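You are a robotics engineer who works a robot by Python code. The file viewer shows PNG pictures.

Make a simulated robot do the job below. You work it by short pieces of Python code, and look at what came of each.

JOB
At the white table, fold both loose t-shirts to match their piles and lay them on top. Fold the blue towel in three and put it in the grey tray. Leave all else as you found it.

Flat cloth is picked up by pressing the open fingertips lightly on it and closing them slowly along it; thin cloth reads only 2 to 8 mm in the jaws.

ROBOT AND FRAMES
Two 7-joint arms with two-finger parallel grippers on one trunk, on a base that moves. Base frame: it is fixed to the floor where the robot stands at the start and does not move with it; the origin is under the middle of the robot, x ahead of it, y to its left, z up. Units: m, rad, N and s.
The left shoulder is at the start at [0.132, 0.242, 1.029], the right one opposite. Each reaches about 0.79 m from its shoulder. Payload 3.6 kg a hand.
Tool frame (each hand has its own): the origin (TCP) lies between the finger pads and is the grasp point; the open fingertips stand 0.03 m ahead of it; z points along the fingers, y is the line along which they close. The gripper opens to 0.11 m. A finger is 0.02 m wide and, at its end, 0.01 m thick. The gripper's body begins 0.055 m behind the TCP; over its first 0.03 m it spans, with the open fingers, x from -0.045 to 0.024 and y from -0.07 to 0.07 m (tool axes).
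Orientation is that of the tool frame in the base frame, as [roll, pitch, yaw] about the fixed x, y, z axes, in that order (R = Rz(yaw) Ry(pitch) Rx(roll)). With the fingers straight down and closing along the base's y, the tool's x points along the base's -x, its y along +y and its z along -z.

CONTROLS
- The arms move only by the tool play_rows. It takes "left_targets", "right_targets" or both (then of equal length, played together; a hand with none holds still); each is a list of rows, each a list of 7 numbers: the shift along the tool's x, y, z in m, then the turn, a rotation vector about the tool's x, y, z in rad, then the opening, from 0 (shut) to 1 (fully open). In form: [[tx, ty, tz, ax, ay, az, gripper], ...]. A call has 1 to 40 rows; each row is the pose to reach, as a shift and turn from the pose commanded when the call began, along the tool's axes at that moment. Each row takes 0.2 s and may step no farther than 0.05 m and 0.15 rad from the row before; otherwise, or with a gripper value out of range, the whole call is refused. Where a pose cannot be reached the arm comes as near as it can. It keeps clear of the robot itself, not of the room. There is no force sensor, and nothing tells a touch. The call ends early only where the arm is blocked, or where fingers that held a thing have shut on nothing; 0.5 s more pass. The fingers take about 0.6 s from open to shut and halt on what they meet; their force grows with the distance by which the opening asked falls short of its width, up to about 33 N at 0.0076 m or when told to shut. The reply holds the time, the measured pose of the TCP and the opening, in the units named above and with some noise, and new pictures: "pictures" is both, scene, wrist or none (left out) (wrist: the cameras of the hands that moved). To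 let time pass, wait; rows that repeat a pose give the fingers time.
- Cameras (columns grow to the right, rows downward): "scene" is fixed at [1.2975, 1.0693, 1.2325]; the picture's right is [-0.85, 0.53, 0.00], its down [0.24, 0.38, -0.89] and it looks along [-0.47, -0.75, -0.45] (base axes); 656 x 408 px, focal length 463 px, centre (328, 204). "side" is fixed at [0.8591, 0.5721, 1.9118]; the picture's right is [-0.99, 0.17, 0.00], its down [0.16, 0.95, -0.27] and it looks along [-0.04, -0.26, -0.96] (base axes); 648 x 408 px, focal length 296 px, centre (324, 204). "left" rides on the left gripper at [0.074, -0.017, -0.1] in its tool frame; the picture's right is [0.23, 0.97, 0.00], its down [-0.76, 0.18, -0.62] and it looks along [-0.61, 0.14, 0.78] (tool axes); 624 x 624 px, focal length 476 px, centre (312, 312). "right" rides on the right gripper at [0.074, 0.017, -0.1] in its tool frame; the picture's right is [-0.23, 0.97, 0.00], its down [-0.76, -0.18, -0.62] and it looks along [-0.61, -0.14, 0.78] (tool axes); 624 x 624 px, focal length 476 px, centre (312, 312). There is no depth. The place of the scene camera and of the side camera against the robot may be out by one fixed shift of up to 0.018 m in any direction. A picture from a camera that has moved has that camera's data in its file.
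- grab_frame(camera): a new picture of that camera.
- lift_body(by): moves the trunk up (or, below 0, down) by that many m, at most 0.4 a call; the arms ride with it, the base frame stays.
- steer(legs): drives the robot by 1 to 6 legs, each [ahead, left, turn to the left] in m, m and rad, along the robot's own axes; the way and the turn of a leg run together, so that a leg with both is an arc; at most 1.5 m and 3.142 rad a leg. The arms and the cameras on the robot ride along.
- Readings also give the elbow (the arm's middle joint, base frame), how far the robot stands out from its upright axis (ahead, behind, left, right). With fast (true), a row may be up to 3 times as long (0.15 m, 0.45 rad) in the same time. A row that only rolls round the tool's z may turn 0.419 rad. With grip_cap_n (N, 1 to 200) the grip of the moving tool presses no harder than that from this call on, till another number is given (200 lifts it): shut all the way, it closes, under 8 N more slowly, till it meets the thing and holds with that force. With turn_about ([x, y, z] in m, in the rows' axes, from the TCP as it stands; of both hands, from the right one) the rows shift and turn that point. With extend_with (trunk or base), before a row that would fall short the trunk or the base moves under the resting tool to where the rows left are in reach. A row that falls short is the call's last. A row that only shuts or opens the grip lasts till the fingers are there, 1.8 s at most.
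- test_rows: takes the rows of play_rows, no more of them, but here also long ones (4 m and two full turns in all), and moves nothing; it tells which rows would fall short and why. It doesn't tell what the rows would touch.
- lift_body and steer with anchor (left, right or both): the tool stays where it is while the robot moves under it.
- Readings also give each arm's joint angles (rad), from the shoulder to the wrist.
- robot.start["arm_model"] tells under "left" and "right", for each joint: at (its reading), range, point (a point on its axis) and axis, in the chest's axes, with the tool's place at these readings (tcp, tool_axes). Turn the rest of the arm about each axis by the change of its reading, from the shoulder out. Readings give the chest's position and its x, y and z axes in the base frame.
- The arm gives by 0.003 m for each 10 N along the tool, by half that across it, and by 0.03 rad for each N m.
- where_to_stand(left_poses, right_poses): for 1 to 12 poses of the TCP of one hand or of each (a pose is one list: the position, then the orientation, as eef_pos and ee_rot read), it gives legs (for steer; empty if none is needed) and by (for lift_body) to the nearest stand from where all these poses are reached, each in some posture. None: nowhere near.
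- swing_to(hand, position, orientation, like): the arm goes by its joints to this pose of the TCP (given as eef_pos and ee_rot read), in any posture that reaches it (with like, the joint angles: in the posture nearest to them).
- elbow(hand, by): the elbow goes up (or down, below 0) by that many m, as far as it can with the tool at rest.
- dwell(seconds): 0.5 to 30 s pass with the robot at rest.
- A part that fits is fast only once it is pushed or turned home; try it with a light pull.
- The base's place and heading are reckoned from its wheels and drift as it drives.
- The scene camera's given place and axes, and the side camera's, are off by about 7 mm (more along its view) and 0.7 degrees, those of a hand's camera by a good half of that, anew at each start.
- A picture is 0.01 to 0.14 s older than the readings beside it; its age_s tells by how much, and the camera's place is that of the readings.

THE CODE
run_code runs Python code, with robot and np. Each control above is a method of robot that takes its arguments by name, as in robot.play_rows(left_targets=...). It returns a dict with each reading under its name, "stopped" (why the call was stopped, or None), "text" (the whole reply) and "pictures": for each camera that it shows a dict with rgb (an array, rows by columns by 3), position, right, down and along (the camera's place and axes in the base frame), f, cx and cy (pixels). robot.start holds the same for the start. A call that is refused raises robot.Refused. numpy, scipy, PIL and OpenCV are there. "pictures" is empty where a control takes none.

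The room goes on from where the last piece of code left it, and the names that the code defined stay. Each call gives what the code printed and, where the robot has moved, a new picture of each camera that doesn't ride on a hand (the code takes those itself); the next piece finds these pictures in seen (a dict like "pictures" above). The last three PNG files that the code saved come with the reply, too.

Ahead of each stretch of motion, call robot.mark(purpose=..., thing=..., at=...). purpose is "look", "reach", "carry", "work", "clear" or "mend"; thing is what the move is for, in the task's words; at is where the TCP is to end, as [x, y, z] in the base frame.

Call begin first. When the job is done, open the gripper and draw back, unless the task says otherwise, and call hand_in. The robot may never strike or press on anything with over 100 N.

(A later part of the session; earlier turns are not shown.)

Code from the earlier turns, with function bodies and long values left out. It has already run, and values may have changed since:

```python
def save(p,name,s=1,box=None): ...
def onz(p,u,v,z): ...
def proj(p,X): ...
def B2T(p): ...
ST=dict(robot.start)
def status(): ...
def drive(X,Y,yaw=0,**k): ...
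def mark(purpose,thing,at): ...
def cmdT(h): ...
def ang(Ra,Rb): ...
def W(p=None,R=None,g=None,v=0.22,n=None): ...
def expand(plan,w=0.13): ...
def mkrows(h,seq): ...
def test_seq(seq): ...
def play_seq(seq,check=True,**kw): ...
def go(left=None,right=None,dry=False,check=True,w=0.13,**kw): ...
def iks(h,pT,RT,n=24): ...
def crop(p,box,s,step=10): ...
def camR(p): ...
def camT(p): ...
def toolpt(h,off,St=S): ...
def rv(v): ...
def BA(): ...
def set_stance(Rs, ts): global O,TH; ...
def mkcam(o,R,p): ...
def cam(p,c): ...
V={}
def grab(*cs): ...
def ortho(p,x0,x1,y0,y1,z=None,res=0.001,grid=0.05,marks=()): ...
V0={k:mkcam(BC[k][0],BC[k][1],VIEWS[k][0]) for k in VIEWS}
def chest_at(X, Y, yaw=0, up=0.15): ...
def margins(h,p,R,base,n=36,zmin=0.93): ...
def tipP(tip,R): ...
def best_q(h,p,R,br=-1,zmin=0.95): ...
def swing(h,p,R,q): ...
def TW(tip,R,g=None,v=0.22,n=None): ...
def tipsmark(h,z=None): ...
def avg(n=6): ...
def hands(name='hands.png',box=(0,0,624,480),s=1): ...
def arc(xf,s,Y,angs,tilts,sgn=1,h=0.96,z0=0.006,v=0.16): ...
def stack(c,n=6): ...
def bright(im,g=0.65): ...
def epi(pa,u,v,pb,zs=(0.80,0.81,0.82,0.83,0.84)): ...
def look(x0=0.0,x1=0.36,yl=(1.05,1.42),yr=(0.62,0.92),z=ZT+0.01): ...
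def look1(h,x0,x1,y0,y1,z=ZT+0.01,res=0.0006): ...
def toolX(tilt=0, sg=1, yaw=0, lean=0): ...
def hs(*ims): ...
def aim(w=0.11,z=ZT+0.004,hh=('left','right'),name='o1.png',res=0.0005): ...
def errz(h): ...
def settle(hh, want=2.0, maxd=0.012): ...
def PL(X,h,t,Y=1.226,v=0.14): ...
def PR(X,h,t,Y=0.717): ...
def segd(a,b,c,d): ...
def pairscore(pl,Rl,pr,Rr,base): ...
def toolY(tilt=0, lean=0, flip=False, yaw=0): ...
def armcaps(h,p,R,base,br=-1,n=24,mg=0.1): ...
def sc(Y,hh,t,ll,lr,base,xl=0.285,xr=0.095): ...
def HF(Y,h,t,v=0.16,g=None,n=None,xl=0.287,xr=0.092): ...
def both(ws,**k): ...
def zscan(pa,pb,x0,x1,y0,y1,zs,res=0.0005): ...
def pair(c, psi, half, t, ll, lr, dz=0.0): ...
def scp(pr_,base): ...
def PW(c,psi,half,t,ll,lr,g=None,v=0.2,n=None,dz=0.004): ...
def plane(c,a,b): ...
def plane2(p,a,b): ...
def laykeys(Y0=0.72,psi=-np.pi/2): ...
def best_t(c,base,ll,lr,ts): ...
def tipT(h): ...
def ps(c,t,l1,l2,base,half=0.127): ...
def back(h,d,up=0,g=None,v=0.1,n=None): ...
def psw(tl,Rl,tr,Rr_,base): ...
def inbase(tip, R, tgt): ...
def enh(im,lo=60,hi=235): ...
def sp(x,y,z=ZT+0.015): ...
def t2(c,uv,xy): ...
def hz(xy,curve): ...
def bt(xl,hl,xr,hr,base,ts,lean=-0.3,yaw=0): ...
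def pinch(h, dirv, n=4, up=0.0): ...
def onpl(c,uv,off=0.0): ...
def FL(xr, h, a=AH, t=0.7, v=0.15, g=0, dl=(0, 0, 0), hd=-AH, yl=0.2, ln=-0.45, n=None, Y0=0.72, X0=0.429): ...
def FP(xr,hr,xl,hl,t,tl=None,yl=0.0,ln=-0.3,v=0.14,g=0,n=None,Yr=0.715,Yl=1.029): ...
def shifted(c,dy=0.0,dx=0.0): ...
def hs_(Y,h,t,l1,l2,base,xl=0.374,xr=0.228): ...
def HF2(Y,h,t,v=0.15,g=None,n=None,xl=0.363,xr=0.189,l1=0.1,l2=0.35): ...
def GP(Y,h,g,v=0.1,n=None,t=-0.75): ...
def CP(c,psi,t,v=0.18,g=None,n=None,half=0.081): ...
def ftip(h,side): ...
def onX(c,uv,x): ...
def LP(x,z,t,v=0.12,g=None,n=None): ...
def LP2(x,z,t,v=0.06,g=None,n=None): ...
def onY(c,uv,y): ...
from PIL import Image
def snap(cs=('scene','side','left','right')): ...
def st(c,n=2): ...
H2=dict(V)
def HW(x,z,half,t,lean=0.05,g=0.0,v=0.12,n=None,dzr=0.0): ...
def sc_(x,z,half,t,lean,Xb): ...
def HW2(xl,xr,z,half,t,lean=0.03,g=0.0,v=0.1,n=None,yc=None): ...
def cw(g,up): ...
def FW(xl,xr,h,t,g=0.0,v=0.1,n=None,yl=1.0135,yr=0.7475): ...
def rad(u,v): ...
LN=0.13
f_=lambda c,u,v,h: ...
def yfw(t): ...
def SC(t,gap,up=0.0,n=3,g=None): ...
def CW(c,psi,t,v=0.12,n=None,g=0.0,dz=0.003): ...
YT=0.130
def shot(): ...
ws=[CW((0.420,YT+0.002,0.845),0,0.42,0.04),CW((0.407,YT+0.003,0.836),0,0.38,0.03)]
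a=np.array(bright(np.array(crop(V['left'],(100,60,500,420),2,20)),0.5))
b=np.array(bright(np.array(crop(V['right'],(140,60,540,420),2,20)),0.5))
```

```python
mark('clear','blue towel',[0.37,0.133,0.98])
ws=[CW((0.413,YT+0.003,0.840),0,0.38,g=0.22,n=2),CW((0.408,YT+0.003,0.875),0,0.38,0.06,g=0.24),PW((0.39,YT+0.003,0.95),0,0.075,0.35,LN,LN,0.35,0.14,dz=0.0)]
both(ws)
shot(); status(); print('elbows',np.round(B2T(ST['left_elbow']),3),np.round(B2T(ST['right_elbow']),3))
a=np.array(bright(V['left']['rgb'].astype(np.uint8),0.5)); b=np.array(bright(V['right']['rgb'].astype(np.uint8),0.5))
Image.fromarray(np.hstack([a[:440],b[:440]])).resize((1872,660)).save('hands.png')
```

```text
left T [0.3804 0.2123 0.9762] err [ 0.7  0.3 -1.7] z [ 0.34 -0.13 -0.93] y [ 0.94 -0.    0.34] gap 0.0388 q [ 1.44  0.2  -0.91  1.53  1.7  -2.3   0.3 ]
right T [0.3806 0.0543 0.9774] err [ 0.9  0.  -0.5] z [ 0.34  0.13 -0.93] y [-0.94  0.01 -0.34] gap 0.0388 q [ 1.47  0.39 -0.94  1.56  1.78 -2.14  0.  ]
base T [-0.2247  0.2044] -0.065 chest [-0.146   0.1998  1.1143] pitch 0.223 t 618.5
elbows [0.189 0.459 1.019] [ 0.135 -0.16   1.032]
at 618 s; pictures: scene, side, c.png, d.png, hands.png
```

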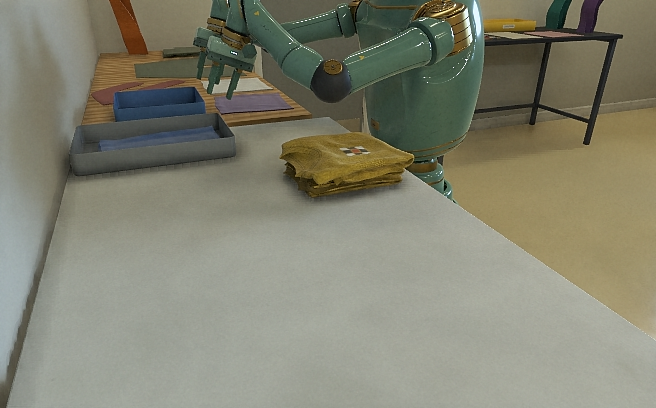

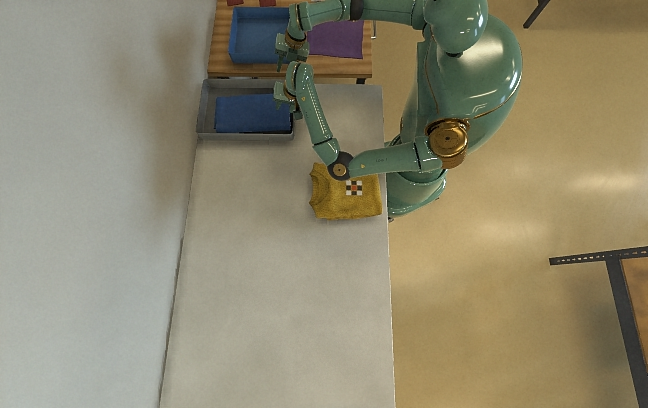

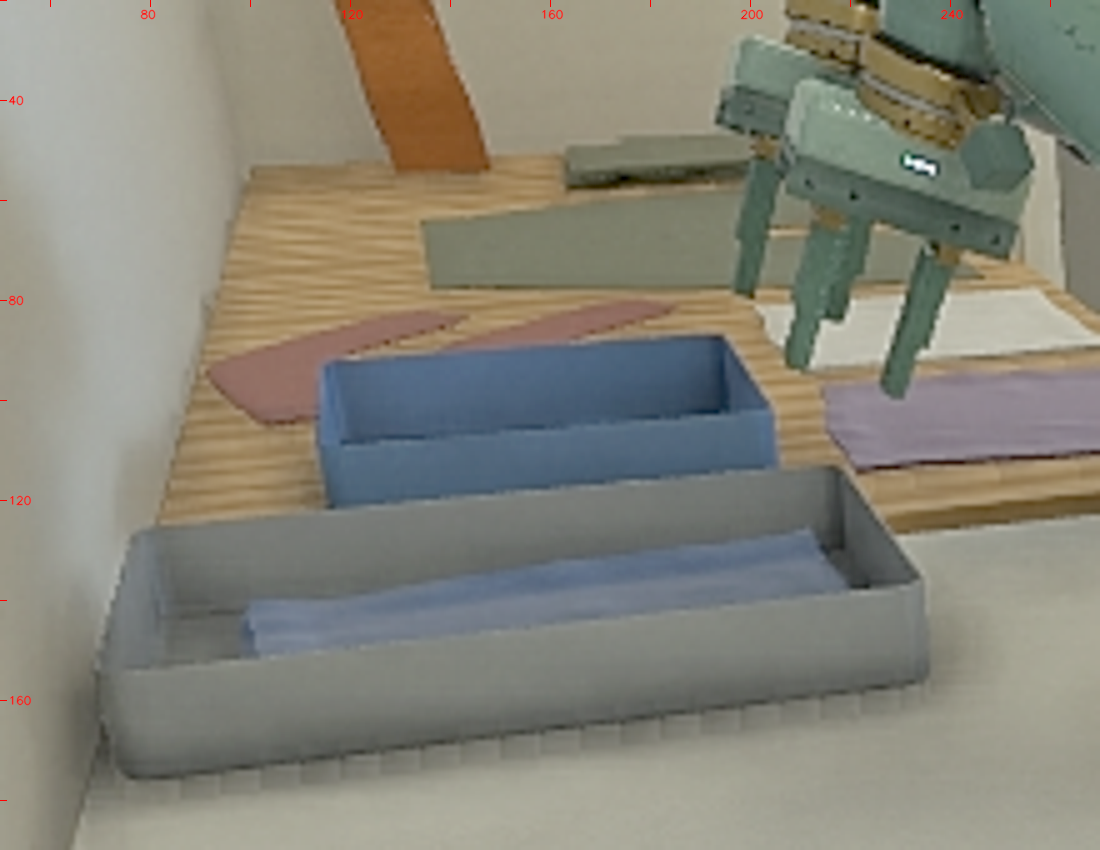

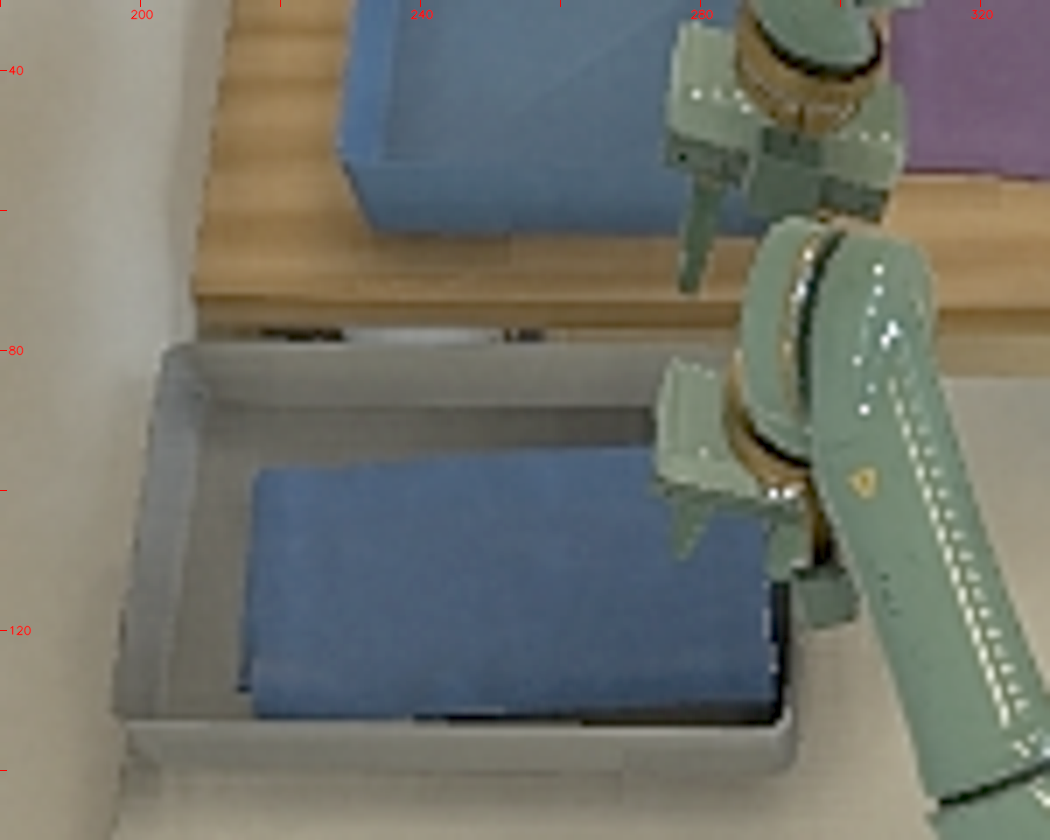

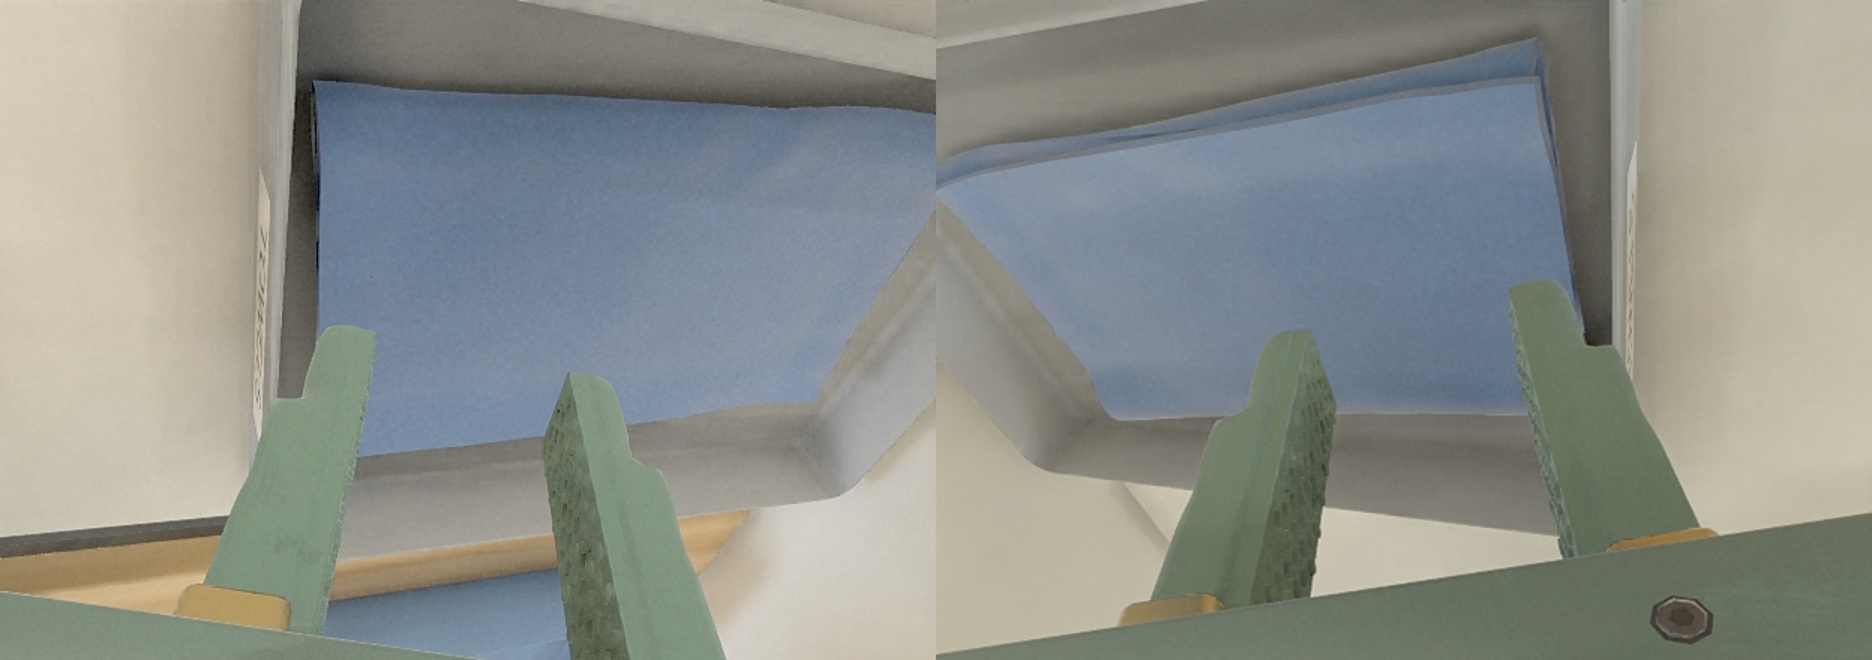

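```python
mark('clear','blue towel',[-0.10,0.3,1.06])
ws=[PW((0.30,0.16,1.03),-0.05,0.14,0.4,0.05,0.05,1.0,0.18,dz=0.0)]
both(ws)
r=drive(-0.62,0.22,-0.05); print(r['stopped'])
status()
for c in ('scene','side'): st(c,5)
save(V['side'],'side.png',2); save(V['scene'],'scene.png',2)
a=ortho(V0['side'],-0.02,0.80,-0.45,0.70,z=0.82,res=0.0013); b=ortho(V['side'],-0.02,0.80,-0.45,0.70,z=0.82,res=0.0013)
Image.fromarray(np.hstack([np.array(bright(a)),np.array(bright(b))])).save('o.png')
```

```text
None
left T [-0.1066  0.3301  1.0567] err [0. 0. 0.] z [ 0.39 -0.06 -0.92] y [ 0.92 -0.03  0.39] gap 0.11 q [ 1.7   0.57 -1.05  1.99  2.23 -2.45  0.65]
right T [-0.1143  0.0472  1.0578] err [0. 0. 0.] z [ 0.39  0.04 -0.92] y [-0.92  0.03 -0.39] gap 0.1097 q [ 1.74  0.65 -1.09  1.98  2.18 -2.31  0.48]
base T [-0.6306  0.2199] -0.048 chest [-0.5469  0.2192  1.1145] pitch 0.222 t 622.7
at 623 s; pictures: scene, side, side.png, scene.png, o.png
```

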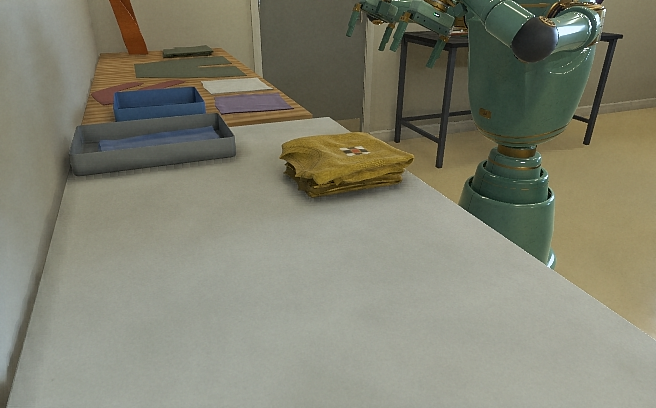

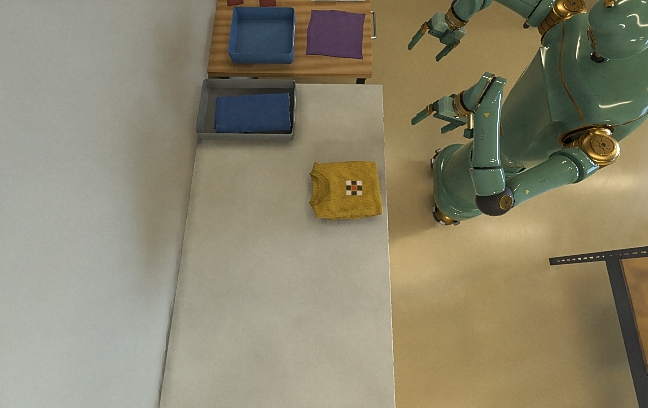

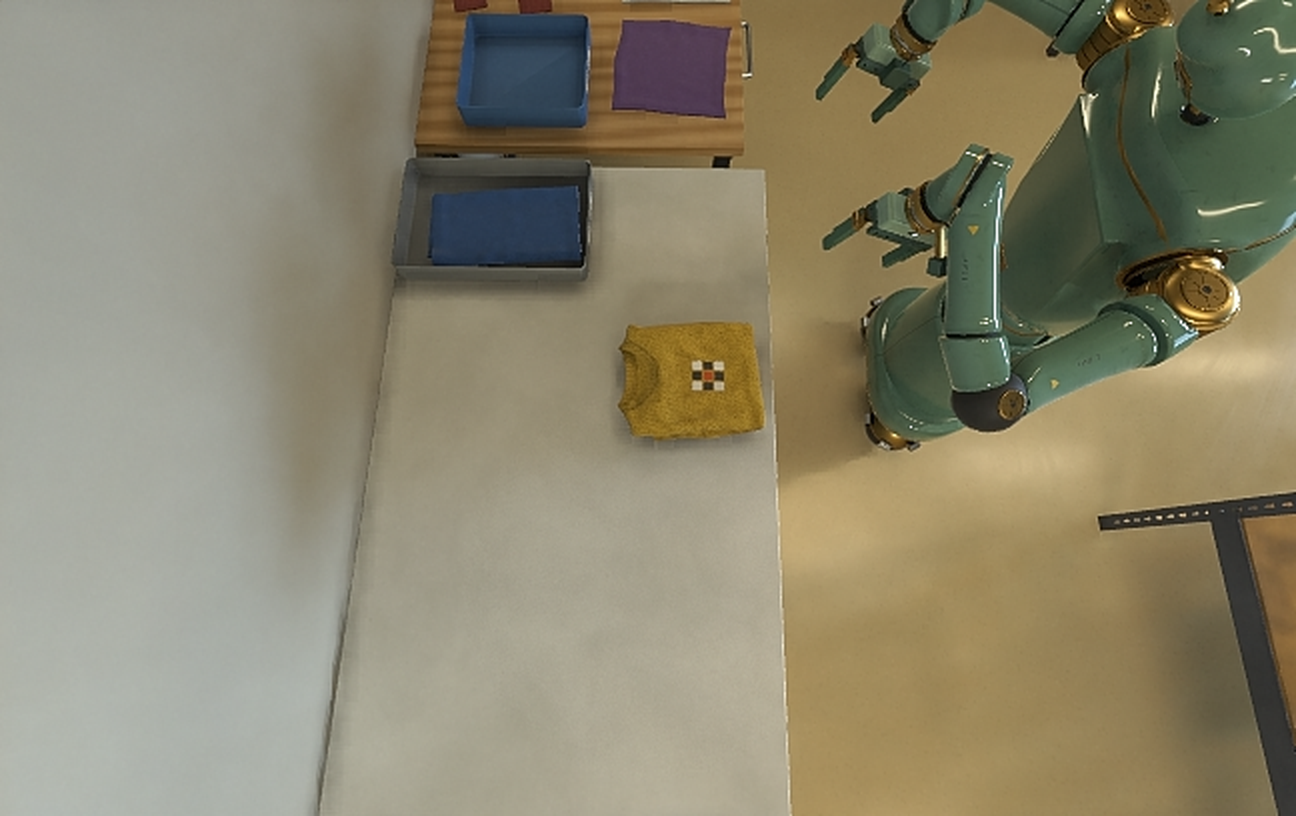

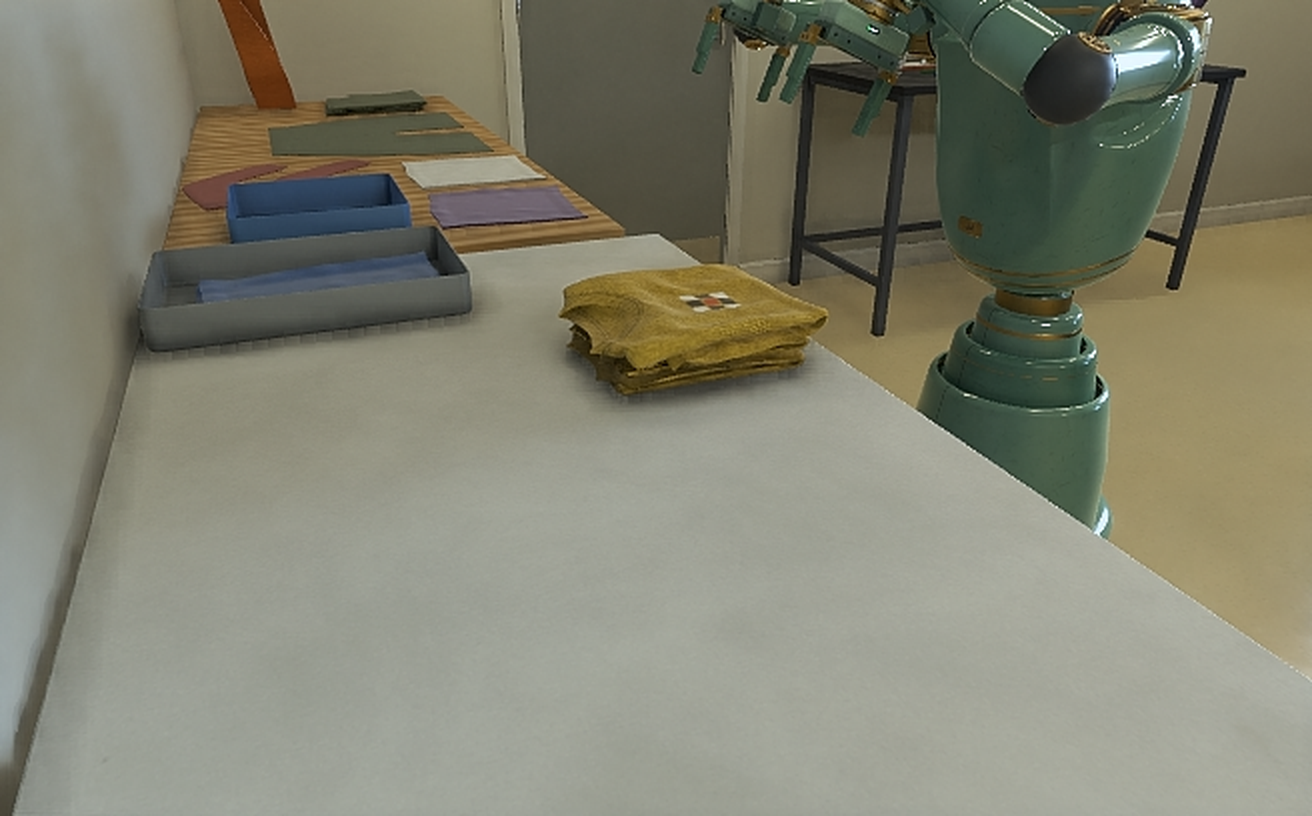

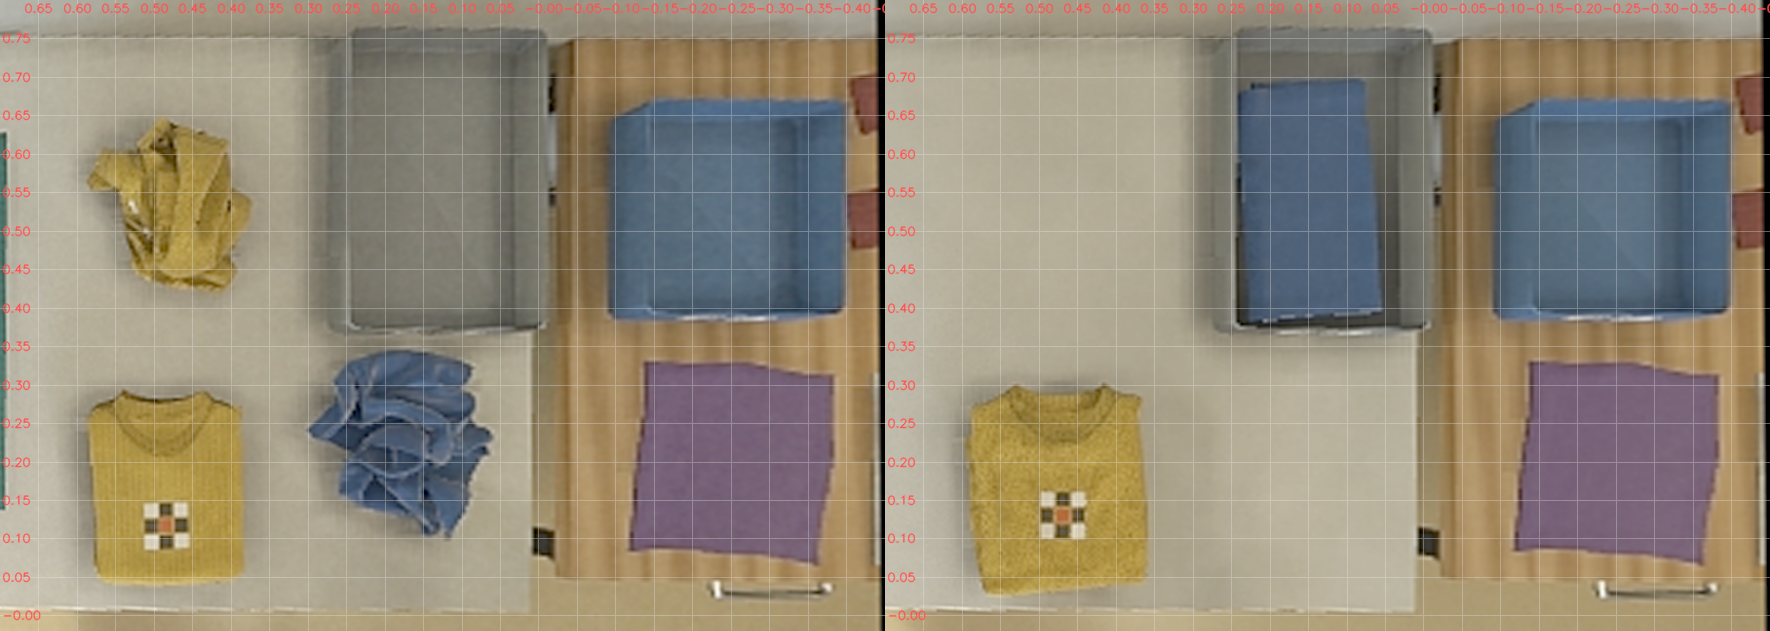

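```python
st('right',4); st('left',2)
print(np.round(proj(V['right'],np.array([0.25,1.6,0.85]))))
hands(box=(0,0,624,624))
Image.fromarray(np.array(bright(np.array(crop(H2['left'],(470,70,624,190),6,20))))).save('c.png')
```

```text
[362. 638.]
at 623 s; pictures: hands.png, c.png
```

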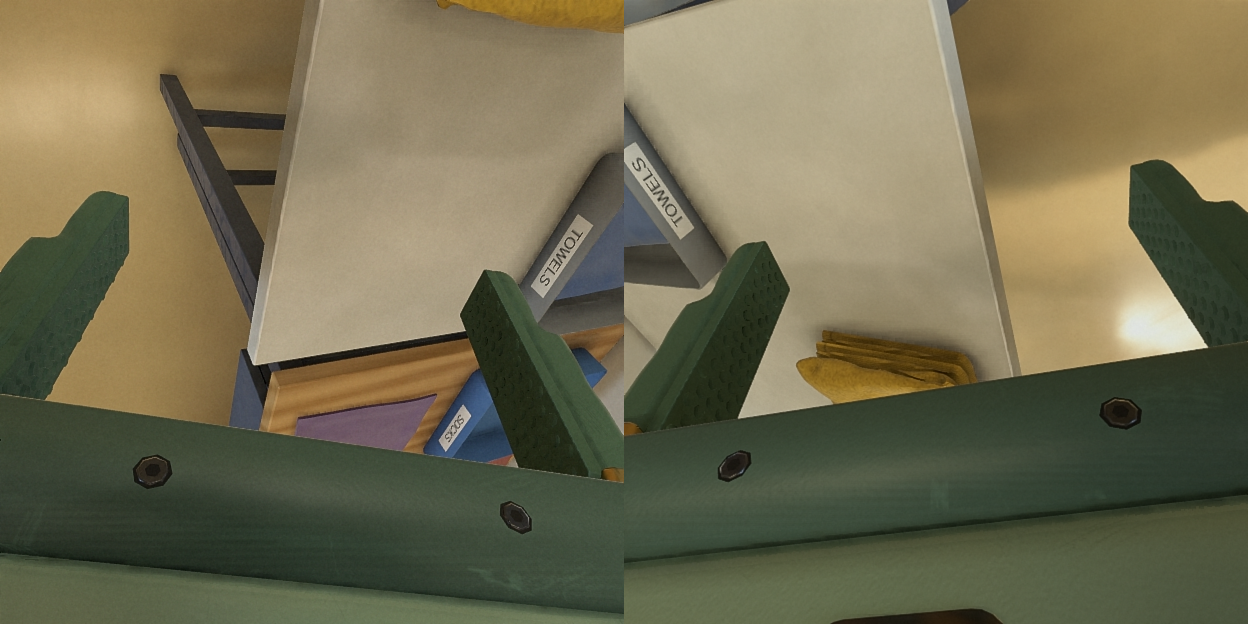

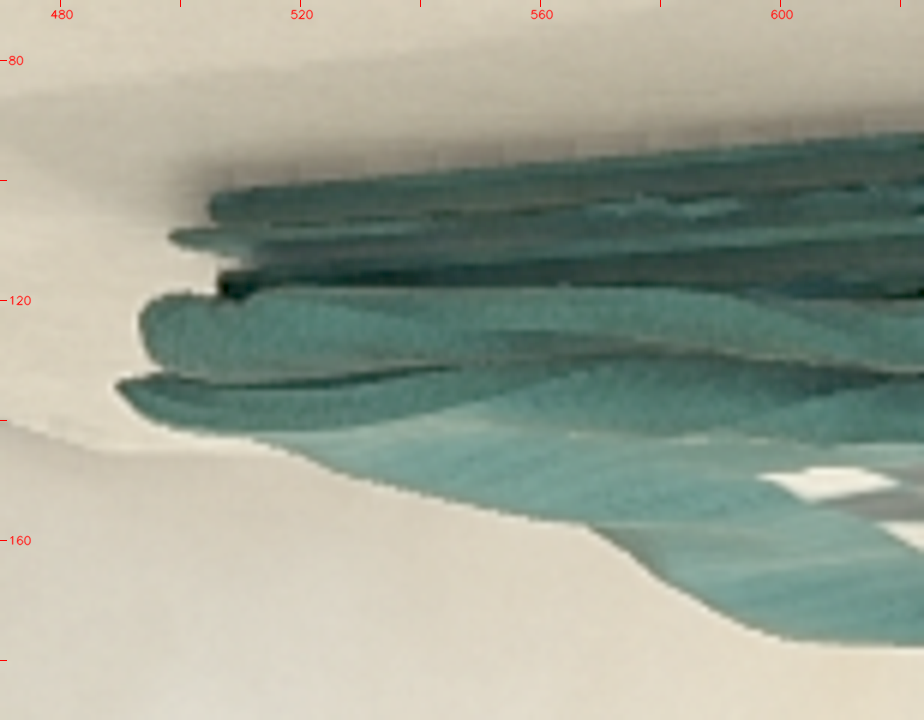

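Request:
hand_in()

```text
Handed in.
```

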